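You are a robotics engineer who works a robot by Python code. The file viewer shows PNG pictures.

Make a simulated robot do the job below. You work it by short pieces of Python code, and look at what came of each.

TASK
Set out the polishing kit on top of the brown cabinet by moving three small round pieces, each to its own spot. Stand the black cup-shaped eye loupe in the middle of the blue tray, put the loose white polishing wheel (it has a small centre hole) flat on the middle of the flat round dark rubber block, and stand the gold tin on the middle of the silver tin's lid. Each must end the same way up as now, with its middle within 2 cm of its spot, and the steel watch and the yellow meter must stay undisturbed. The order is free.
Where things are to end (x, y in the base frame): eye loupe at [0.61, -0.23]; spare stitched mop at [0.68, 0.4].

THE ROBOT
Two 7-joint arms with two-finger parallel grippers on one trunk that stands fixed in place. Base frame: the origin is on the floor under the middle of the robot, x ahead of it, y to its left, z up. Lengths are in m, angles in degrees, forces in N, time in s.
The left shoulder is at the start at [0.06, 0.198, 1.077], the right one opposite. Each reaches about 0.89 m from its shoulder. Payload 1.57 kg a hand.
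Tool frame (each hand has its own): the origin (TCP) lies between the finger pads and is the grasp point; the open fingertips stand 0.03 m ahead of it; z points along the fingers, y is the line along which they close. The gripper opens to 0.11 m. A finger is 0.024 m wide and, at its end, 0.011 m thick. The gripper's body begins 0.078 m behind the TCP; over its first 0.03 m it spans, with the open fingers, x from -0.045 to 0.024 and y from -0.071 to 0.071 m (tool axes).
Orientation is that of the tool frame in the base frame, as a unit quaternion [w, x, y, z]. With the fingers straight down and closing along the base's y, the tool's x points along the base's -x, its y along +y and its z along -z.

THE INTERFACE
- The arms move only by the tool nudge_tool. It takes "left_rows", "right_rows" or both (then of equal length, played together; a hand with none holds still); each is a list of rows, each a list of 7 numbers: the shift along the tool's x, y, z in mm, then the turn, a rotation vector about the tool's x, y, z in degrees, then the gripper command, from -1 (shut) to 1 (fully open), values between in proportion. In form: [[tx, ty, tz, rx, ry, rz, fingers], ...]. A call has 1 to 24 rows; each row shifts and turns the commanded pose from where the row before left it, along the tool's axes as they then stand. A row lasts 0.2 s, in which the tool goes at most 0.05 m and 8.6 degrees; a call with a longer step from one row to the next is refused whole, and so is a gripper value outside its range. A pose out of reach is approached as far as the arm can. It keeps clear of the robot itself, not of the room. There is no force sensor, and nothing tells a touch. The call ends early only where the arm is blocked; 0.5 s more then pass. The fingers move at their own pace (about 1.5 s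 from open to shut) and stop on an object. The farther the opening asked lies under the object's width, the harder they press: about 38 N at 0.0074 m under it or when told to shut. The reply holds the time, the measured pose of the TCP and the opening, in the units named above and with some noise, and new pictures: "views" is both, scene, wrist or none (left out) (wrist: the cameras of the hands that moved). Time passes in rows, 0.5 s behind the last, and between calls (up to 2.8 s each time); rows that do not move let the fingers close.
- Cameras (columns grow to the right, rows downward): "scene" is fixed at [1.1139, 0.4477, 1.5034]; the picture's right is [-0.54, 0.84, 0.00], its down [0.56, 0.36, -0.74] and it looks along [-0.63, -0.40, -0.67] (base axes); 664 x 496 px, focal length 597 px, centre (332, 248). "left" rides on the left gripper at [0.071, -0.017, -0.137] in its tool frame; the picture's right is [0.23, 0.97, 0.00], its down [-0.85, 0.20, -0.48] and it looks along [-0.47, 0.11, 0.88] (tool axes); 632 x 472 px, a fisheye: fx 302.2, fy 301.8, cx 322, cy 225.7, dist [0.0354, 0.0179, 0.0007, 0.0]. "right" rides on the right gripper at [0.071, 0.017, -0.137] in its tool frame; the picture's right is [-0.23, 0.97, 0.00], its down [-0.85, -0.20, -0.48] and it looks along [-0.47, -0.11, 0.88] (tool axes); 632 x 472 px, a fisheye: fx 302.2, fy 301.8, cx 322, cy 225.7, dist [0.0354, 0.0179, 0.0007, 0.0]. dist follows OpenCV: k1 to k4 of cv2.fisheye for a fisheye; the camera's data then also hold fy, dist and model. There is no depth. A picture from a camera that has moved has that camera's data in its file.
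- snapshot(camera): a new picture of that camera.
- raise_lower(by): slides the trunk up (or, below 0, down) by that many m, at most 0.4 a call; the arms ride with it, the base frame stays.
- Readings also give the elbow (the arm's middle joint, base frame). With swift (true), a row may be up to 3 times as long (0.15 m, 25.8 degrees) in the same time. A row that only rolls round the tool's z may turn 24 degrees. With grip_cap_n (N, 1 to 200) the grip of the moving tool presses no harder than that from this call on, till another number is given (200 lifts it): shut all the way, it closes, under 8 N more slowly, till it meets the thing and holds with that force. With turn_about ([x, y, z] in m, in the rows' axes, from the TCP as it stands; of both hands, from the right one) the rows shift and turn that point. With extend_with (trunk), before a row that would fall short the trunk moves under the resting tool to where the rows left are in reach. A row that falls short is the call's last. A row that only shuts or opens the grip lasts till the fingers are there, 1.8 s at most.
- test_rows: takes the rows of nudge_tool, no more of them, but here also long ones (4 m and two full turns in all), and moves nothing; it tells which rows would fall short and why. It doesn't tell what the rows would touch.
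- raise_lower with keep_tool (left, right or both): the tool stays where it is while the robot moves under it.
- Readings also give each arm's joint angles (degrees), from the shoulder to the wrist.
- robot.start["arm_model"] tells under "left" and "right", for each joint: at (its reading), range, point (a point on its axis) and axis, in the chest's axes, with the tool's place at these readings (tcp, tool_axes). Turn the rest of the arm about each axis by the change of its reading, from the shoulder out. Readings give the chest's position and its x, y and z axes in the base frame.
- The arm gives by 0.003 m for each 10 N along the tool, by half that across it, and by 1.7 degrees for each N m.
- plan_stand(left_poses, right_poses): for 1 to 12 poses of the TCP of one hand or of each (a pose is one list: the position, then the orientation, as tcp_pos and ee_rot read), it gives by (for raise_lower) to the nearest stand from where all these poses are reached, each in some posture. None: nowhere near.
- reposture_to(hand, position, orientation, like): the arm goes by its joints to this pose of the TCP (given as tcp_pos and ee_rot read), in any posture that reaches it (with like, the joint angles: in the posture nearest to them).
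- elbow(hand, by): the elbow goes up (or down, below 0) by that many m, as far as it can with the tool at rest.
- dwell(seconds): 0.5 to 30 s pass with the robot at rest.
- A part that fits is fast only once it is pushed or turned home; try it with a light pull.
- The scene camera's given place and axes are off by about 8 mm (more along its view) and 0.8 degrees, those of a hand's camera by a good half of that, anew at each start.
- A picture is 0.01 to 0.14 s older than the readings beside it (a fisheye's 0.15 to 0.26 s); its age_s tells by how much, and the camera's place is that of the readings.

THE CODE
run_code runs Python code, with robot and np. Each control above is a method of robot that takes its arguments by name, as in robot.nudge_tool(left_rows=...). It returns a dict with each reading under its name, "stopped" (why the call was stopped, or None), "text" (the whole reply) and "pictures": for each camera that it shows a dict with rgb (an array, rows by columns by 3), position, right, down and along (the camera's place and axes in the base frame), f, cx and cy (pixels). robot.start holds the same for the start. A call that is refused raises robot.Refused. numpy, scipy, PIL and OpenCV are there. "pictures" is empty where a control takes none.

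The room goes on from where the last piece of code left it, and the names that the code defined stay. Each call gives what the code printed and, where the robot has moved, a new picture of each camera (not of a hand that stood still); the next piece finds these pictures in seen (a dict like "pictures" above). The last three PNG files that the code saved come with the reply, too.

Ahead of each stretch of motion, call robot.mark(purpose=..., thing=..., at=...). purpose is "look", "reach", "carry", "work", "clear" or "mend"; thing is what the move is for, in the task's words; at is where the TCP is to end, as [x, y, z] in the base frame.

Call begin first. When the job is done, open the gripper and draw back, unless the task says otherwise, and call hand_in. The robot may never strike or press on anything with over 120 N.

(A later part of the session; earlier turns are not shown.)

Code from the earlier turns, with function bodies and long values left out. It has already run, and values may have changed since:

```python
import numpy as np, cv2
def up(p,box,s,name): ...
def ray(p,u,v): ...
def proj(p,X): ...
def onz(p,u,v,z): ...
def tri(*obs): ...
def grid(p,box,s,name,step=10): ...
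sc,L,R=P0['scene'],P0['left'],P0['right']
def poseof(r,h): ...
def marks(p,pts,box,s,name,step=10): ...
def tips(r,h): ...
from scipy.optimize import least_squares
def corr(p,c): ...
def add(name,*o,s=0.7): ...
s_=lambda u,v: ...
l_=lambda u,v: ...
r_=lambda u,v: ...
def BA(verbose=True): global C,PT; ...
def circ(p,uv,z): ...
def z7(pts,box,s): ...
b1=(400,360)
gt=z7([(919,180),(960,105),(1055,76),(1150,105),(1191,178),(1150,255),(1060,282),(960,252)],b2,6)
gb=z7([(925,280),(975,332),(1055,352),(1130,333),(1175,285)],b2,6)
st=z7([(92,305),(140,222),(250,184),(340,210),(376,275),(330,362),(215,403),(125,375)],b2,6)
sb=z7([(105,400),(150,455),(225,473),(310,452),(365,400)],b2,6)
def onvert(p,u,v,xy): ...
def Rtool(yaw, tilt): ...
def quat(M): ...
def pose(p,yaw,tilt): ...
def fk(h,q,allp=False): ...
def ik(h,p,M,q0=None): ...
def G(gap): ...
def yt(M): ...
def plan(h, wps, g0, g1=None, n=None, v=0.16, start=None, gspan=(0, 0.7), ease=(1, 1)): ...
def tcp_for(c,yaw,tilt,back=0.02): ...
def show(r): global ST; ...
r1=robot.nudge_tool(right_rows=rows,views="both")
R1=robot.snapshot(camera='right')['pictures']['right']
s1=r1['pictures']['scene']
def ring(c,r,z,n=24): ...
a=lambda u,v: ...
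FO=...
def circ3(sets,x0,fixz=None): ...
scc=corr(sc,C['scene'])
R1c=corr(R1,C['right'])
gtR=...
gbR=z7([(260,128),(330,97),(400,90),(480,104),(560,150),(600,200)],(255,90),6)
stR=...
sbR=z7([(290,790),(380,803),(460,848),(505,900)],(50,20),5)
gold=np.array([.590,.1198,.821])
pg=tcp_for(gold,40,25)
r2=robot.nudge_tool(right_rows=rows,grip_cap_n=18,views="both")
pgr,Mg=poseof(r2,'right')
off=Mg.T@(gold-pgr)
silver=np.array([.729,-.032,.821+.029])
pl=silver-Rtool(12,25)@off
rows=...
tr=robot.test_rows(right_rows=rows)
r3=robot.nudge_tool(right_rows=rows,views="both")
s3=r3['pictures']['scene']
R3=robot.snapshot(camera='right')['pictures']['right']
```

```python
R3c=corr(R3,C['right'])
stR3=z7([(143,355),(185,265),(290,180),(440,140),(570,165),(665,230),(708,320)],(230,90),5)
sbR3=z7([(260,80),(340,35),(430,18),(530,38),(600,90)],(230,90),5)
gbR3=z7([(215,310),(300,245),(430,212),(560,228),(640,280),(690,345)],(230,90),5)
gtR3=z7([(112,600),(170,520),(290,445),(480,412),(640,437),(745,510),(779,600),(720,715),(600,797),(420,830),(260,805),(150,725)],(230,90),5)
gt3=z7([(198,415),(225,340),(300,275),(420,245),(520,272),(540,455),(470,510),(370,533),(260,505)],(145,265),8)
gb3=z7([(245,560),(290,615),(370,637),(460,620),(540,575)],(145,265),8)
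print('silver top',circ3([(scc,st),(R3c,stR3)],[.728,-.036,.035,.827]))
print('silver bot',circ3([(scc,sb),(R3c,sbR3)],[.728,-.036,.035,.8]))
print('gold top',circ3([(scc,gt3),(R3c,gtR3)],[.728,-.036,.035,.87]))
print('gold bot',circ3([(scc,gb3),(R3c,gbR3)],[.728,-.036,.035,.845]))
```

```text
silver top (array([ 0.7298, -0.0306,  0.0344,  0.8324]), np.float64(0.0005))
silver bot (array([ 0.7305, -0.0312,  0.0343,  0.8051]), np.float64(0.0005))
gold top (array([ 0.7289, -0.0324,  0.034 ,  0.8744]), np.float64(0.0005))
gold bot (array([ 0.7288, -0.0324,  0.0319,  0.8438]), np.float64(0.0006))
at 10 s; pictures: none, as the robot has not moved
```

```python
p,M=poseof(r3,'right'); pl=p+[.0008,.0015,-.0138]
robot.mark(purpose="carry",thing="gold tin",at=[float(x) for x in pl])
rows,ps=plan('right',[(pl,12.5,25)],-1,n=4)
r4=robot.nudge_tool(right_rows=rows,views="both"); show(r4)
grid(r4['pictures']['scene'],(145,265,265,375),8,'a.png')
grid(r4['pictures']['right'],(230,90,410,270),5,'b.png')
```

```text
right rows 4 max step 4.4 0.1
t 11.6 stopped None
left [0.4271 0.3274 1.0948] [ 0.  -0.1] roll -0.1 gap 0.1101 [6.5, -1.1, 1.7, 100.4, -20.3, 79.7, -1.3] [0.0902, 0.3059, 1.3687]
right [ 0.72   -0.0323  0.8705] [12.6 25. ] roll -0.1 gap 0.0684 [-16.4, 58.9, -4.1, 66.4, -26.4, 36.8, 16.9] [0.3312, -0.1708, 1.2252]
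chest [0.0012, 0.0011, 1.0781]
at 12 s; pictures: scene, right, a.png, b.png
```

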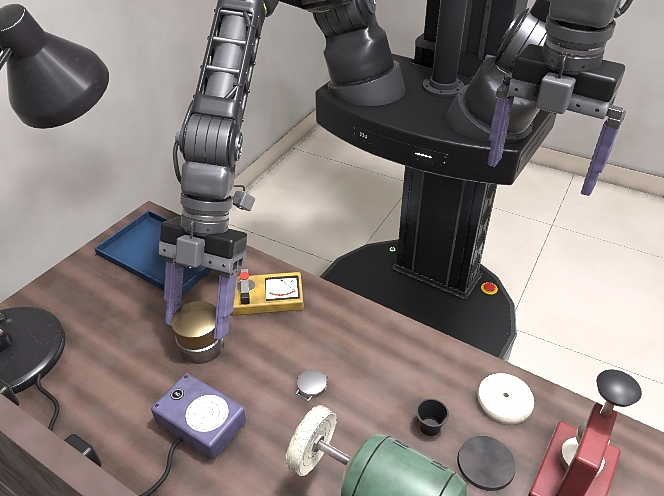

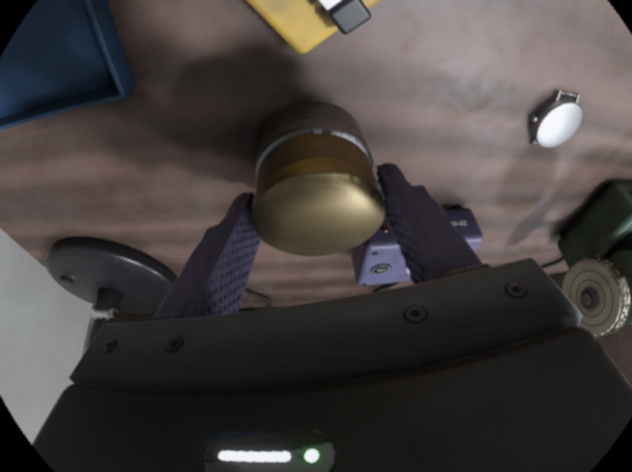

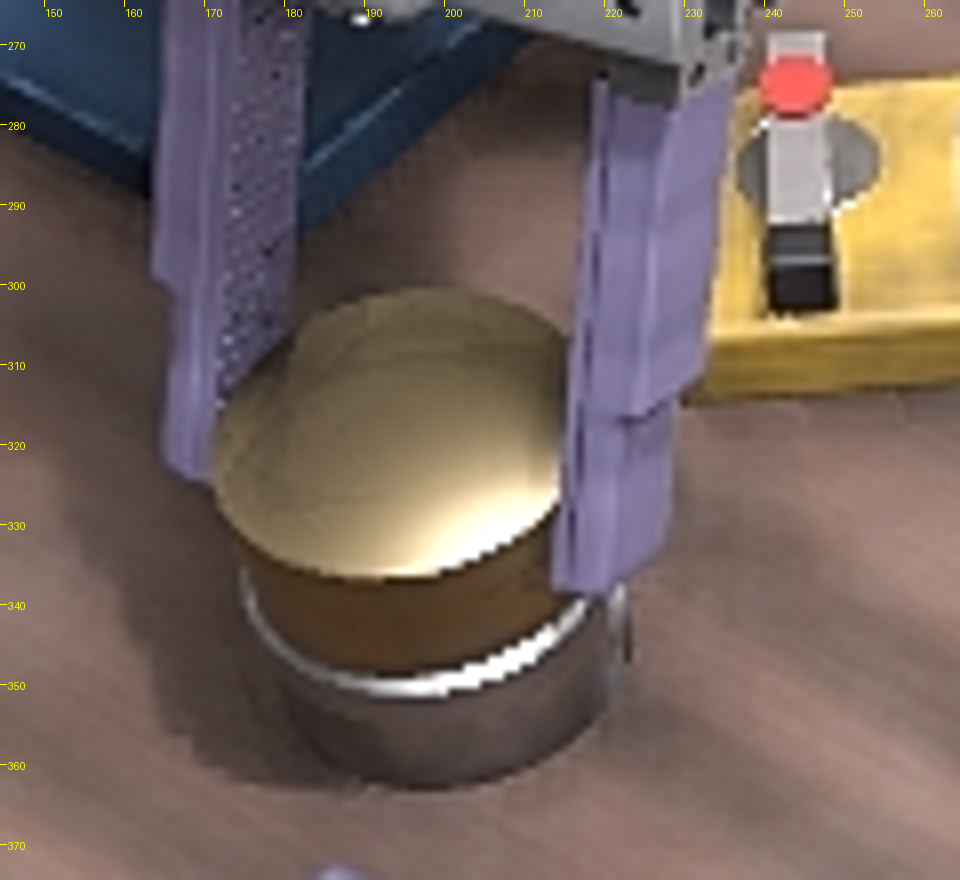

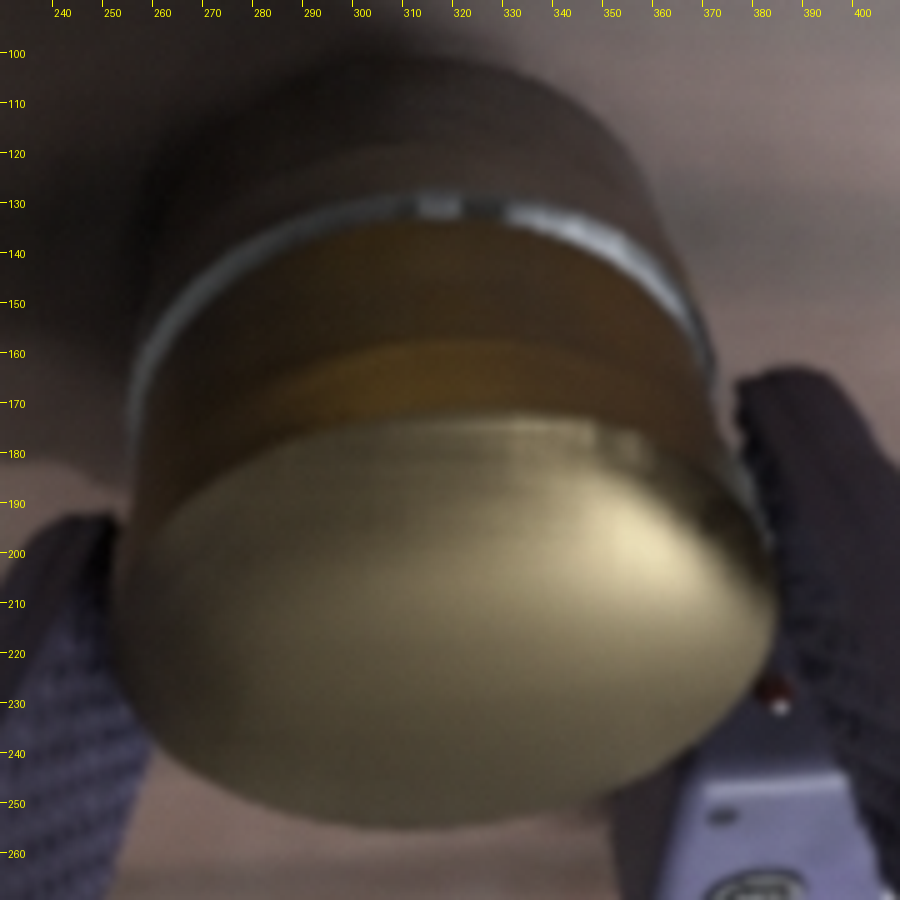

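```python
p,M=poseof(r4,'right'); park=np.array([.39,-.39,1.0])
rows,ps=plan('right',[(p+[-.022,-.004,.055],12,25),(np.array([.56,-.15,.985]),-3,20),(park,-25,12)],G(.096),v=.22)
q=np.array(r4['right_joint angles'])
for pp,MM in ps[::2]:
    q,e=ik('right',pp,MM,q); pts=fk('right',q,True)[2]
    print(pp.round(3),e,proj(scc,[pts[5]]+[pp+MM@[0,-.071,-.12]]).round().tolist())
rows=[[0,0,0,0,0,0,G(.096)]]+rows
tr=robot.test_rows(right_rows=rows);print(tr['text'])
assert 'every row' in tr['text']
robot.mark(purpose="clear",thing="gold tin",at=[float(x) for x in park])
r5=robot.nudge_tool(right_rows=rows,views="both"); show(r5)
grid(r5['pictures']['scene'],(145,265,265,375),8,'a.png')
```

```text
right rows 17 max step 46.2 4.3
[ 0.718 -0.032  0.878] 0.0 [[214.0, 136.0], [160.0, 215.0]]
[ 0.7   -0.036  0.923] 0.0 [[218.0, 98.0], [161.0, 182.0]]
[ 0.653 -0.064  0.957] 0.0 [[224.0, 54.0], [169.0, 138.0]]
[ 0.587 -0.123  0.98 ] 0.0 [[221.0, 12.0], [174.0, 93.0]]
[ 0.532 -0.181  0.989] 0.0 [[213.0, -11.0], [174.0, 64.0]]
[ 0.482 -0.242  0.995] 0.0 [[202.0, -28.0], [170.0, 40.0]]
[ 0.436 -0.309  0.998] 0.0 [[187.0, -46.0], [162.0, 21.0]]
[ 0.403 -0.366  1.   ] 0.0 [[170.0, -57.0], [154.0, 8.0]]
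[ 0.39 -0.39  1.  ] 0.0 [[164.0, -62.0], [150.0, 3.0]]
every row is in reach
t 17.1 stopped None
left [0.4279 0.3265 1.0945] [-0.  -0.1] roll 0.0 gap 0.1101 [6.5, -0.9, 1.7, 100.2, -20.3, 79.7, -1.3] [0.0921, 0.307, 1.3636]
right [ 0.3895 -0.3866  0.9972] [-25.1  11.9] roll -0.2 gap 0.0967 [-11.5, -11.8, -28.0, 124.3, -33.5, 52.1, 24.0] [0.0332, -0.3259, 1.3584]
chest [0.0009, 0.0001, 1.0769]
at 17 s; pictures: scene, right, a.png
```

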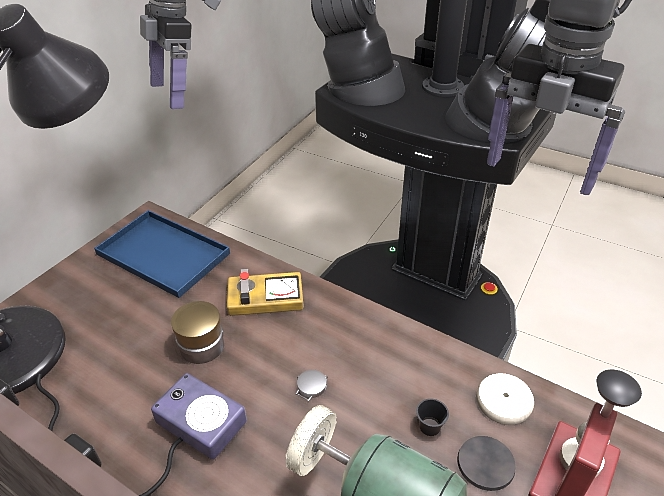

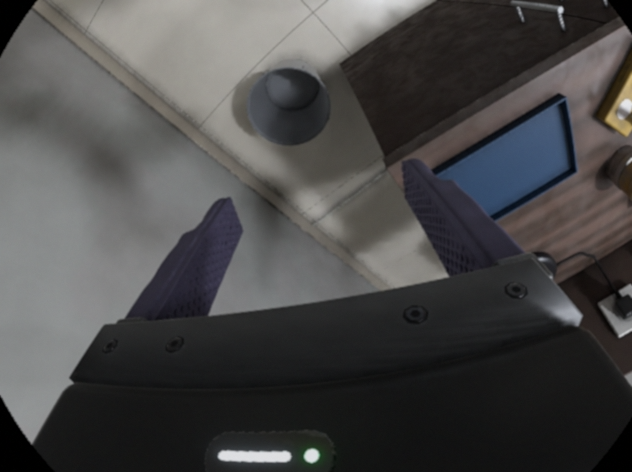

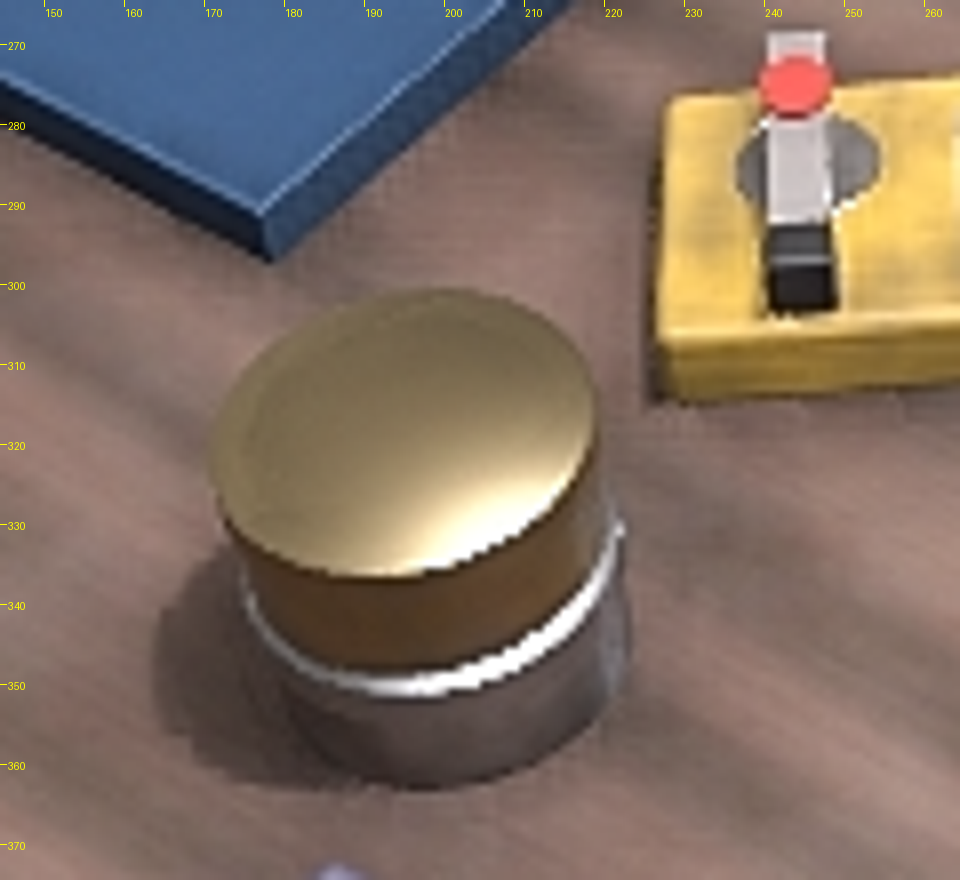

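```python
loupe=np.array([.669,.318,.831]); pg=tcp_for(loupe,0,25,.012)
rows,ps=plan('left',[(pg+[-.026,0,.07],0,25)],1,G(.068),v=.2)
tr=robot.test_rows(left_rows=rows);print(tr['text'])
assert 'every row' in tr['text']
robot.mark(purpose="reach",thing="eye loupe",at=[float(x) for x in pg])
r6=robot.nudge_tool(left_rows=rows,views="both"); show(r6); print(ps[-1][0])
L6=robot.snapshot(camera='left')['pictures']['left']; s6=r6['pictures']['scene']
marks(corr(L6,C['left']),ring(loupe,.021,.832)+ring(PT['block'],.035,.8055)+[PT[k] for k in('hole','red','pivot','green','press')],(230,40,560,280),3,'a.png',20)
marks(corr(s6,C['scene']),tips(r6,'left'),(370,330,520,450),7,'b.png')
```

```text
left rows 10 max step 35.3 3.2
every row is in reach
t 20.1 stopped None
left [0.6374 0.3181 0.9128] [-0.2 25.2] roll 0.2 gap 0.0679 [9.5, 29.4, -2.0, 94.3, -25.0, 29.5, 3.3] [0.2414, 0.3167, 1.3034]
right [ 0.3896 -0.3865  0.9972] [-25.1  11.9] roll -0.2 gap 0.0967 [-11.5, -11.9, -28.0, 124.3, -33.5, 52.2, 24.0] [0.0332, -0.3259, 1.3584]
chest [0.0006, -0.0009, 1.0771]
[0.63792858 0.318      0.91187569]
at 20 s; pictures: scene, left, a.png, b.png
```

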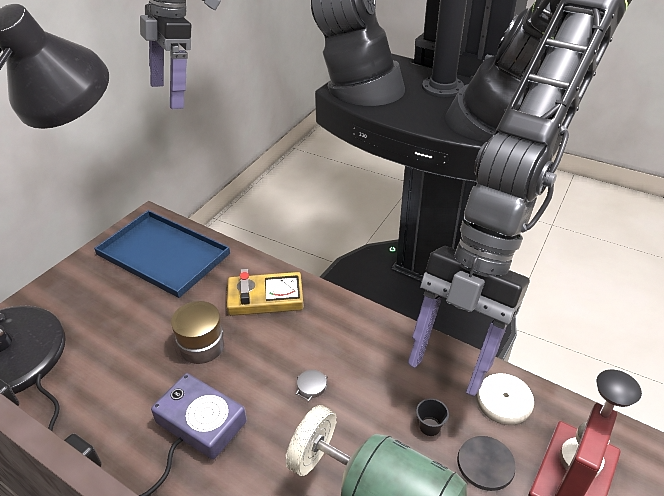

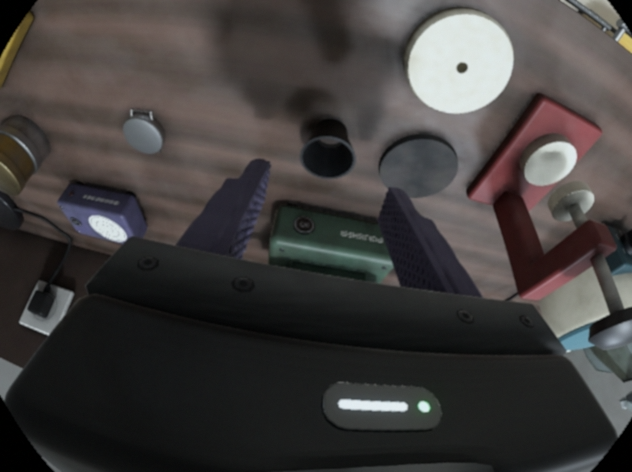

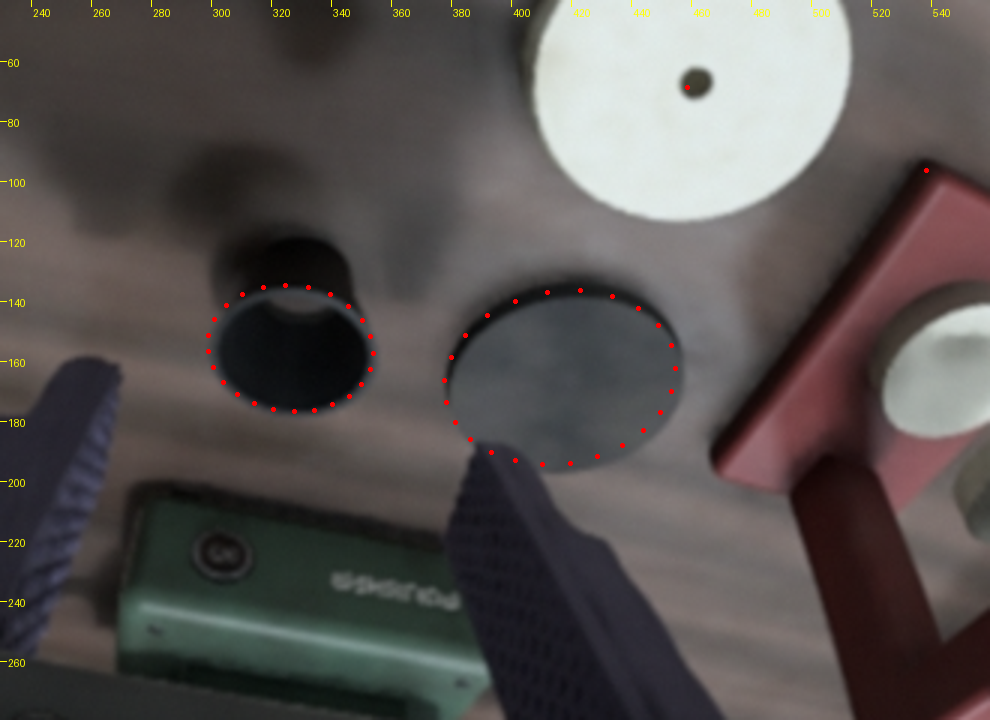

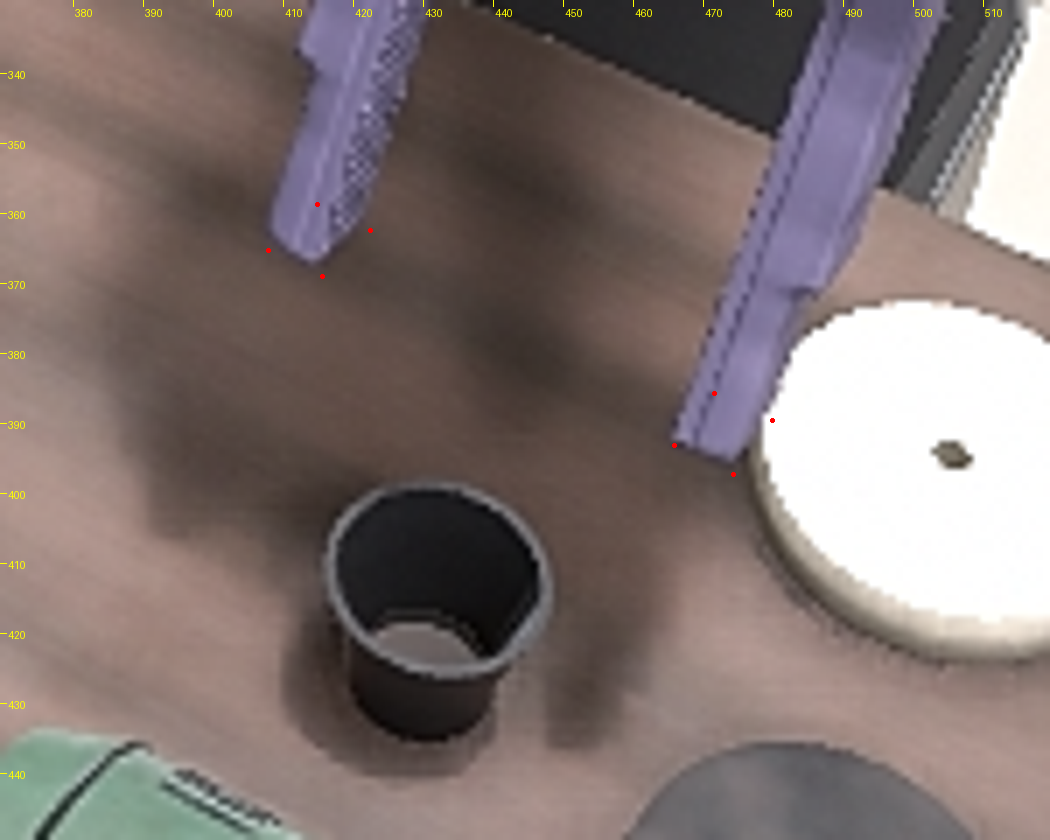

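```python
a=lambda u,v:('left',L6,u,v)
add('hole',a(461.5,67.2));add('loupe',a(327.6,156.2),s=1.2);add('press',a(540.5,96),s=2)
FO+=[('scene',s6,r6,'left',-1,-1,414.5,367.3),('scene',s6,r6,'left',1,-1,465.6,392.3)]
BA()
scc=corr(sc,C['scene']);L6c=corr(L6,C['left'])
b=(230,40)
lt=z7([(117,360),(160,285),(220,271),(310,305),(343,380),(305,450),(235,468),(150,435)],b1,7)
bt=z7([(413,680),(470,565),(580,532),(720,580),(805,720),(770,850),(650,895),(500,845)],b1,7)
print('loupe',circ3([(scc,lt),(L6c,z7([(210,345),(235,303),(290,286),(350,305),(378,355),(350,402),(295,416),(235,395)],b,3))],[.669,.318,.021,.832]))
print('block',circ3([(scc,bt),(L6c,z7([(450,390),(490,325),(580,296),(655,318),(684,370),(650,440),(560,473)],b,3))],[.68,.4,.035,.806]))
print('block bottom',circ(L6c,z7([(447,370),(490,308),(575,282),(640,298)],b,3),.8))
grid(L6,(395,0,632,370),3,'a.png',20)
```

```text
cost 22.500184009645828 135 finger [0.0008 0.0113 0.0297]
scene [ 2.5 -2.6  2.6] [ 0.61 -0.03  0.21]
left [-4.2  3.7  6.2] [-0.07  0.25  0.58]
right [ 2.2 -0.2 13.2] [-0.35  0.42 -0.53]
block [0.6795 0.402  0.8054] [0.0015 0.0013 0.0022]
corner [ 0.5088 -0.3646  0.7993] [0.0023 0.0043 0.0045]
green [0.6011 0.0041 0.8229] [0.0008 0.0007 0.0014]
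hole [0.5783 0.3876 0.8161] [0.0007 0.0007 0.0013]
loupe [0.6686 0.3187 0.8318] [0.0009 0.0007 0.0013]
pivot [0.569  0.0021 0.824 ] [0.0007 0.0006 0.0013]
press [0.5756 0.4622 0.8074] [0.0012 0.0014 0.002 ]
red [ 0.6095 -0.0397  0.8468] [0.0008 0.0007 0.0012]
tray1 [ 0.672  -0.1308  0.8153] [0.0014 0.0015 0.0021]
tray2 [ 0.5442 -0.1292  0.8131] [0.0013 0.0015 0.0023]
tray3 [ 0.5442 -0.3261  0.8156] [0.0017 0.0027 0.0031]
[ 0.5  0.5  0.3  0.8  0.2 -0.1 -0.1 -0.1  0.  -0.3 -0.9 -0.6 -0.2  0.
 -0.2 -0.4  0.4 -0.3 -0.5 -0.1  0.  -0.4  0.2  0.3 -0.2  0.3  0.4  0.2
  0.2  0.2  0.8  0.6 -0.1  0.3 -1.   0.7 -0.3  0.8  0.3  0.7  0.4  0.5]
loupe (array([0.669 , 0.3187, 0.0212, 0.8331]), np.float64(0.0002))
block (array([0.68  , 0.4021, 0.0352, 0.8081]), np.float64(0.0004))
block bottom (array([0.6816, 0.4032, 0.0361]), np.float64(0.0))
at 20 s; pictures: a.png
```

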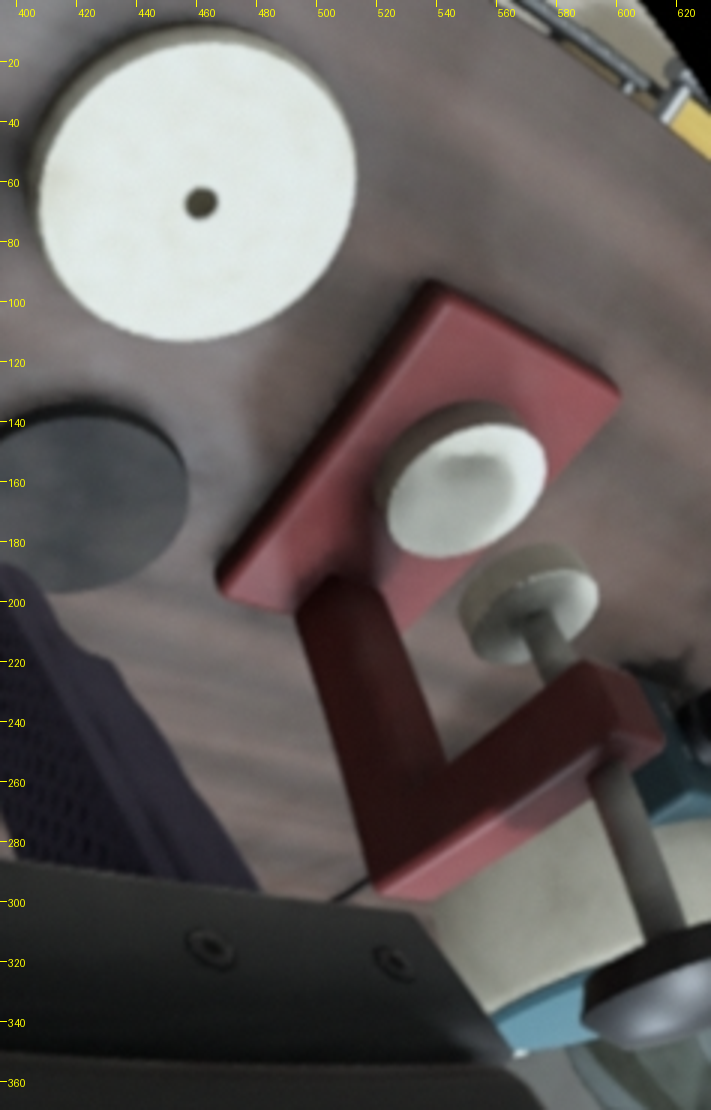

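```python
loupe=np.array([.669,.3187,.831]); pg=tcp_for(loupe,0,25,.012)
robot.mark(purpose="reach",thing="eye loupe",at=[float(x) for x in pg])
rows,ps=plan('left',[(pg,0,25)],G(.068),n=6)
rows+= [[0,0,0,0,0,0,G(.068)],[0,0,0,0,0,0,-1]]
r7=robot.nudge_tool(left_rows=rows,grip_cap_n=10,views="both"); show(r7); print(pg)
grid(r7['pictures']['scene'],(385,360,485,450),9,'a.png')
```

```text
left rows 6 max step 16.0 0.1
t 26.2 stopped None
left [0.6634 0.3204 0.8434] [ 0.2 24.7] roll -0.2 gap 0.0001 [11.1, 40.9, -2.9, 87.4, -25.0, 24.7, 3.4] [0.283, 0.3129, 1.2589]
right [ 0.3896 -0.3865  0.9971] [-25.1  11.9] roll -0.2 gap 0.0967 [-11.5, -11.9, -28.0, 124.4, -33.5, 52.2, 24.0] [0.0301, -0.3245, 1.356]
chest [0.0007, -0.0009, 1.0771]
[0.66392858 0.3187     0.84187569]
at 26 s; pictures: scene, left, a.png
```

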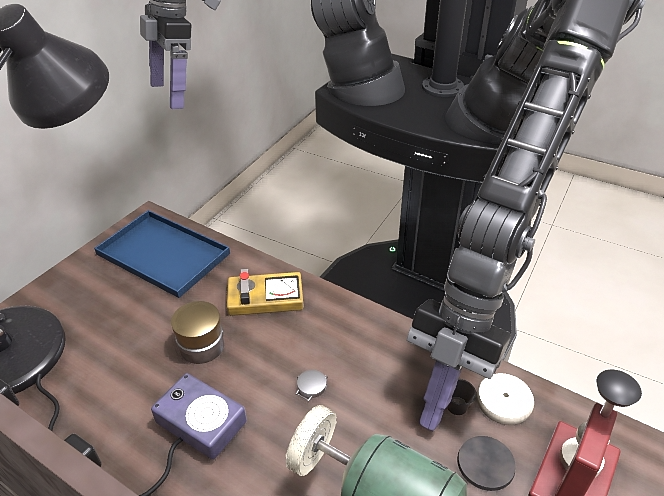

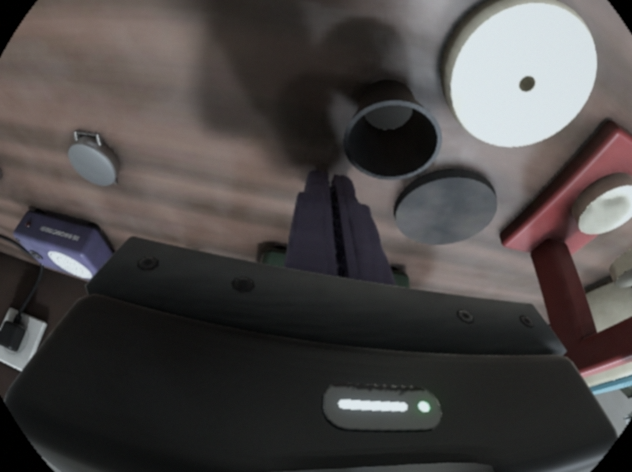

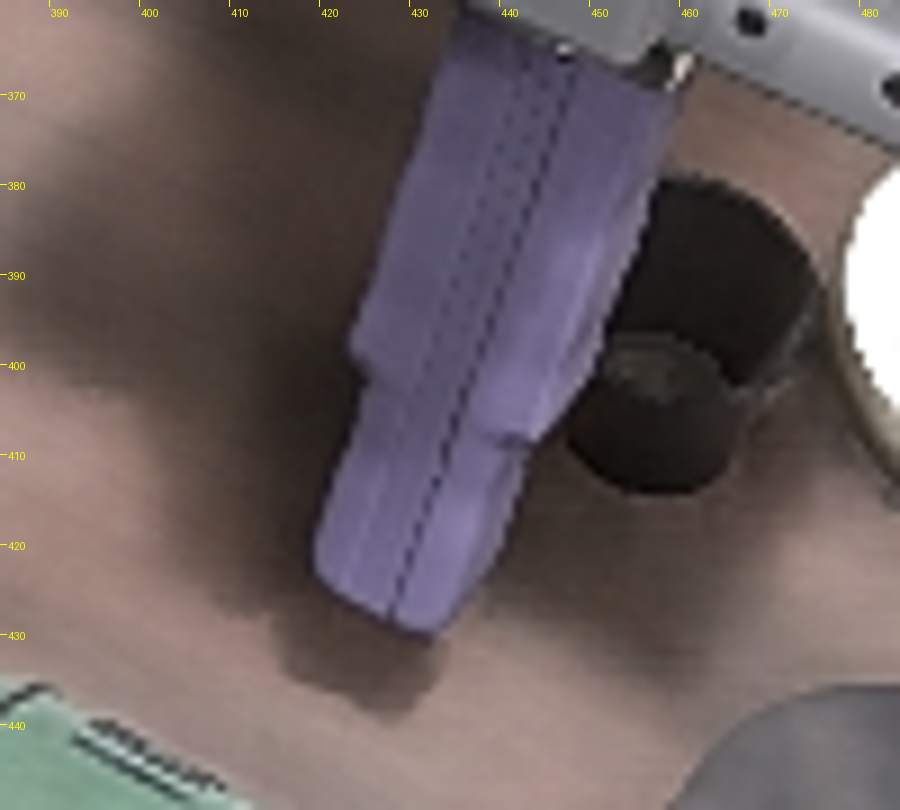

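```python
L7=robot.snapshot(camera='left')['pictures']['left']; s7=robot.snapshot(camera='scene')['pictures']['scene']
L7c=corr(L7,C['left'])
g=dict(L7c); g['rgb']=(255*(L7['rgb']/255.)**.6).astype(np.uint8)
marks(g,ring(loupe,.0212,.833)+[PT['hole']]+tips(r7,'left')+ring([.68,.4021],.0352,.808),(270,50,550,260),4,'a.png',20)
g=dict(scc); g['rgb']=(255*(s7['rgb']/255.)**.6).astype(np.uint8)
marks(g,ring(loupe,.0212,.833)+[PT['hole']]+tips(r7,'left'),(405,360,535,450),8,'b.png')
```

```text
at 26 s; pictures: a.png, b.png
```

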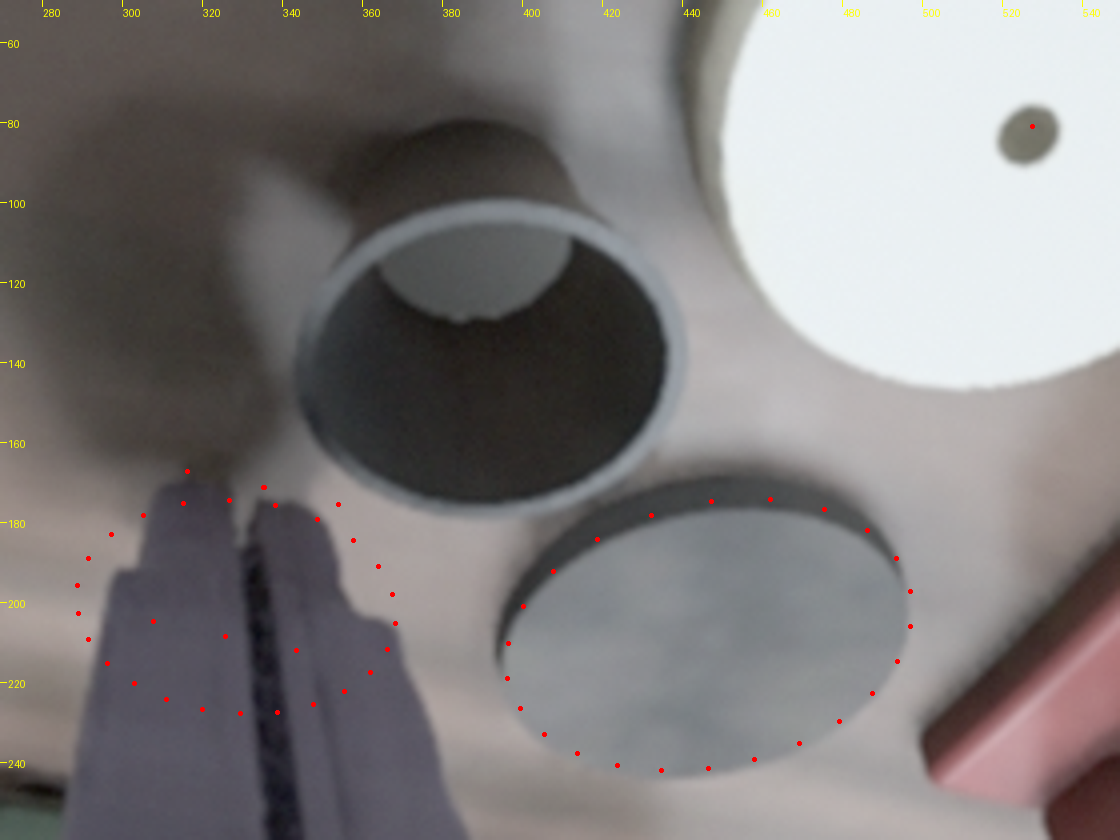

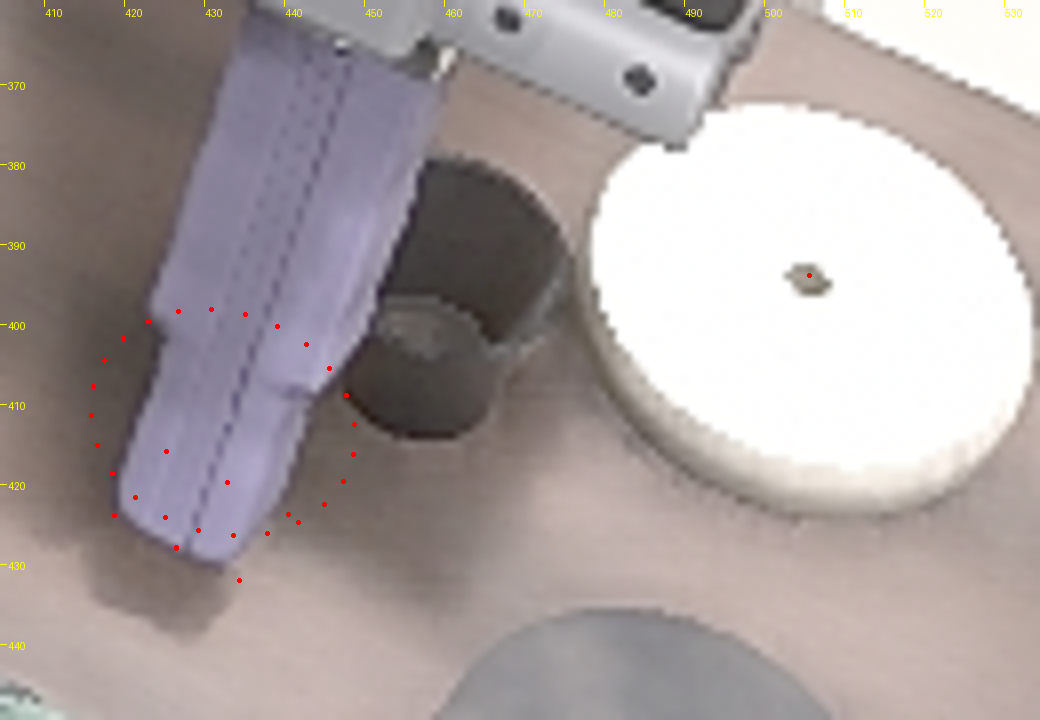

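```python
b=(270,50)
ltL=z7([(298,375),(325,285),(400,222),(500,199),(600,220),(665,275),(688,345),(660,435),(590,495),(480,521),(390,500),(325,450)],b,4)
lbL=z7([(410,135),(470,119),(530,132),(570,172)],b,4)
ltS=z7([(440,156),(500,168),(555,215),(573,270),(555,325)],(405,360),8)
lbS=z7([(345,400),(380,430),(430,441),(475,425),(497,395)],(405,360),8)
print(circ3([(L7c,ltL),(scc,ltS)],[.62,.34,.021,.833]),circ(L7c,ltL,.833))
print(circ3([(L7c,lbL),(scc,lbS)],[.62,.34,.014,.8]),circ(L7c,lbL,.8),circ(scc,lbS,.8))
grid(L6,(280,105,380,190),10,'a.png')
g=dict(R); g['rgb']=(255*(R['rgb']/255.)**.5).astype(np.uint8)
grid(g,(540,195,590,245),16,'b.png')
```

```text
(array([0.6212, 0.3362, 0.0213, 0.8339]), np.float64(0.0003)) (array([0.6219, 0.3364, 0.0214]), np.float64(0.0002))
(array([0.6211, 0.3358, 0.0142, 0.8009]), np.float64(0.0001)) (array([0.6213, 0.3361, 0.0141]), np.float64(0.0)) (array([0.6204, 0.3357, 0.0143]), np.float64(0.0001))
at 26 s; pictures: a.png, b.png
```

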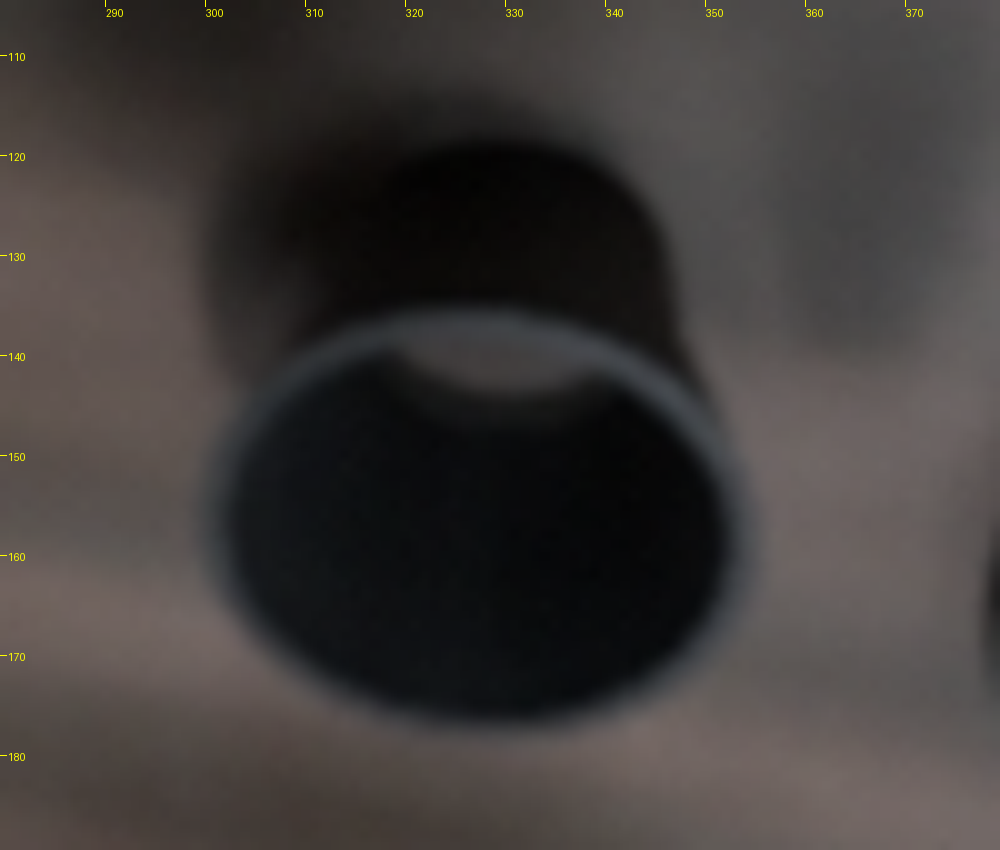

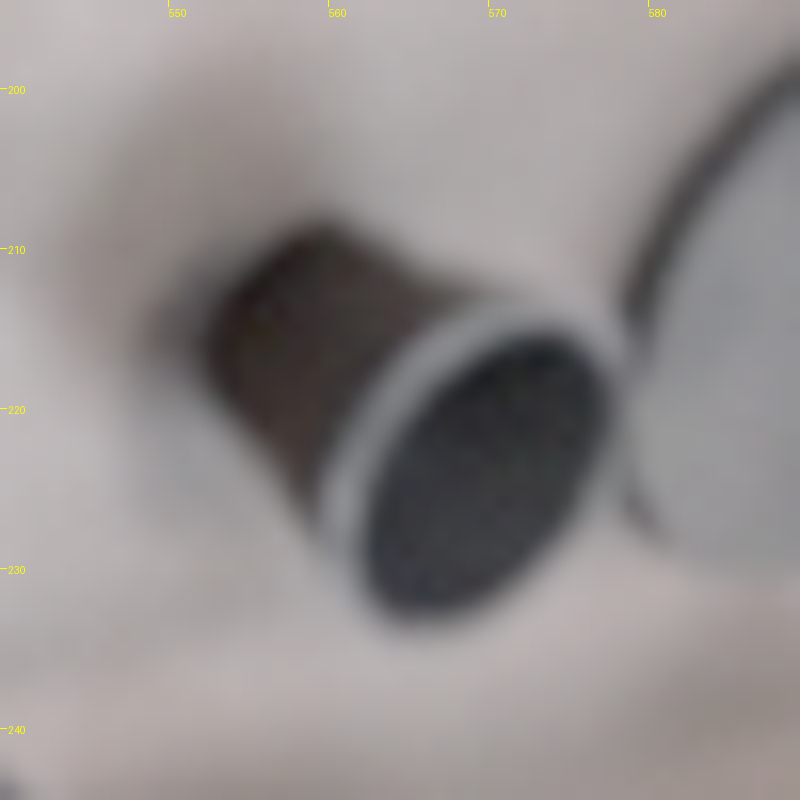

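```python
loupe=np.array([.6212,.336,.828]); YL=-28
pg=tcp_for(loupe,YL,25,.010)
p,M=poseof(r7,'left')
rows,ps=plan('left',[(p+[-.008,.002,.036],-4,25),(pg+[-.003,.002,.05],YL+3,25),(pg,YL,25)],-1,G(.064),n=13)
for pp,MM in ps: 
    T=np.array([pp+MM@[x,s*y,.03] for s in(-1,1) for x in(-.012,.012) for y in(.032,.043)])
    print(pp.round(3),'low',T[:,2].min().round(3),'d loupe',np.hypot(*(T[:,:2]-loupe[:2]).T).min().round(3),'d wheel',np.hypot(*(T[:,:2]-[.5783,.3876]).T).min().round(3))
tr=robot.test_rows(left_rows=rows);print(tr['text'])
assert 'every row' in tr['text']
robot.mark(purpose="mend",thing="eye loupe",at=[float(x) for x in pg])
r8=robot.nudge_tool(left_rows=rows,grip_cap_n=200,views="both"); show(r8); print(pg)
L8=robot.snapshot(camera='left')['pictures']['left']
g=corr(L8,C['left']); g['rgb']=(255*(L8['rgb']/255.)**.6).astype(np.uint8)
marks(g,ring(loupe,.0212,.8335)+tips(r8,'left'),(220,110,450,280),4,'a.png',20)
g=dict(scc); g['rgb']=(255*(r8['pictures']['scene']['rgb']/255.)**.6).astype(np.uint8)
marks(g,ring(loupe,.0212,.833)+tips(r8,'left'),(405,345,535,435),8,'b.png')
```

```text
left rows 13 max step 17.6 5.1
[0.663 0.32  0.848] low 0.816 d loupe 0.046 d wheel 0.09
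[0.661 0.321 0.86 ] low 0.828 d loupe 0.045 d wheel 0.089
[0.658 0.322 0.875] low 0.842 d loupe 0.044 d wheel 0.087
[0.653 0.323 0.881] low 0.848 d loupe 0.041 d wheel 0.083
[0.644 0.327 0.883] low 0.851 d loupe 0.037 d wheel 0.077
[0.633 0.332 0.885] low 0.853 d loupe 0.034 d wheel 0.069
[0.623 0.336 0.886] low 0.854 d loupe 0.032 d wheel 0.061
[0.616 0.339 0.887] low 0.855 d loupe 0.031 d wheel 0.056
[0.614 0.34  0.886] low 0.854 d loupe 0.032 d wheel 0.055
[0.615 0.34  0.873] low 0.841 d loupe 0.032 d wheel 0.056
[0.616 0.339 0.856] low 0.824 d loupe 0.032 d wheel 0.058
[0.617 0.338 0.842] low 0.81 d loupe 0.032 d wheel 0.059
[0.617 0.338 0.837] low 0.805 d loupe 0.032 d wheel 0.06
every row is in reach
t 29.1 stopped None
left [0.6171 0.338  0.835 ] [-28.   25.1] roll 0.1 gap 0.0642 [34.1, 38.1, 17.1, 91.5, -18.2, 29.2, -40.4] [0.2475, 0.3799, 1.2457]
right [ 0.3897 -0.3862  0.9972] [-25.1  11.9] roll -0.2 gap 0.0967 [-11.5, -11.9, -28.0, 124.3, -33.5, 52.1, 24.0] [0.0318, -0.3279, 1.3569]
chest [0.0007, -0.0006, 1.0771]
[0.6174685  0.33798407 0.83706308]
at 29 s; pictures: scene, left, a.png, b.png
```

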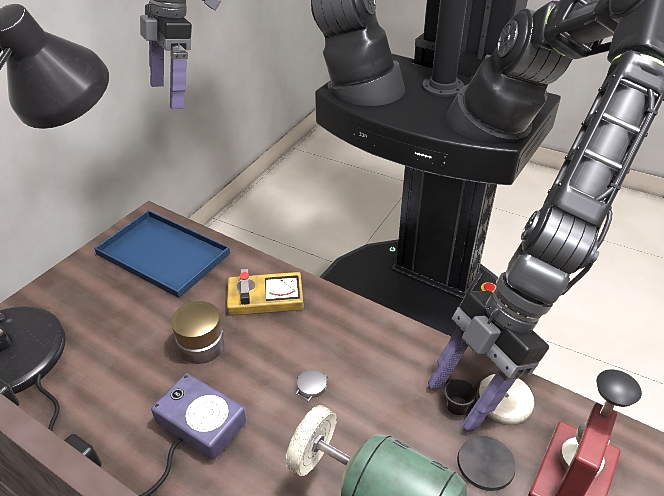

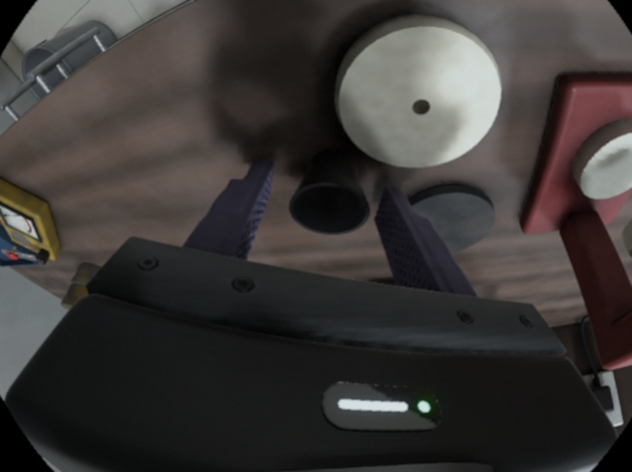

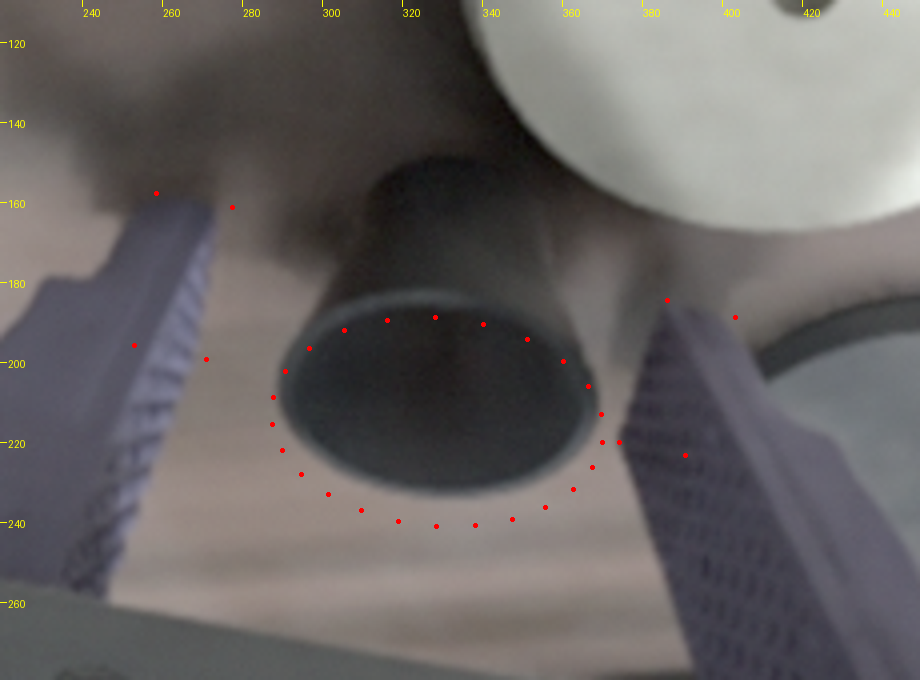

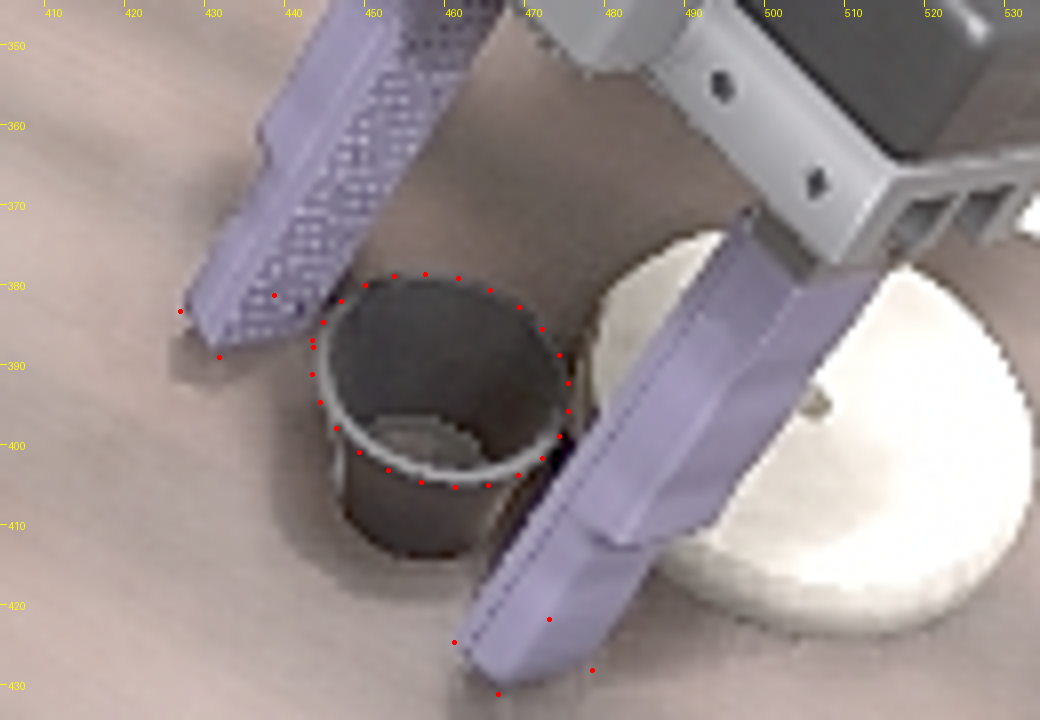

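```python
robot.mark(purpose="mend",thing="eye loupe",at=[float(x) for x in r8['left_tcp_pos']])
r9=robot.nudge_tool(left_rows=[[0,0,0,0,0,0,G(.038)]]*2,grip_cap_n=4,views="both"); show(r9)
L9=robot.snapshot(camera='left')['pictures']['left']
g=corr(L9,C['left']); g['rgb']=(255*(L9['rgb']/255.)**.6).astype(np.uint8)
grid(g,(220,110,450,280),4,'a.png',20)
g=dict(scc); g['rgb']=(255*(r9['pictures']['scene']['rgb']/255.)**.6).astype(np.uint8)
marks(g,ring(loupe,.0212,.833),(405,345,535,435),8,'b.png')
```

```text
t 31.9 stopped None
left [0.6168 0.3376 0.8355] [-28.1  24.9] roll 0.1 gap 0.0409 [33.8, 38.0, 16.9, 91.5, -18.3, 29.3, -40.2] [0.2451, 0.3811, 1.2472]
right [ 0.3896 -0.3863  0.9972] [-25.1  11.9] roll -0.2 gap 0.0967 [-11.5, -11.9, -28.0, 124.3, -33.5, 52.2, 24.0] [0.0318, -0.3279, 1.3569]
chest [0.0006, -0.0007, 1.0771]
at 32 s; pictures: scene, left, a.png, b.png
```

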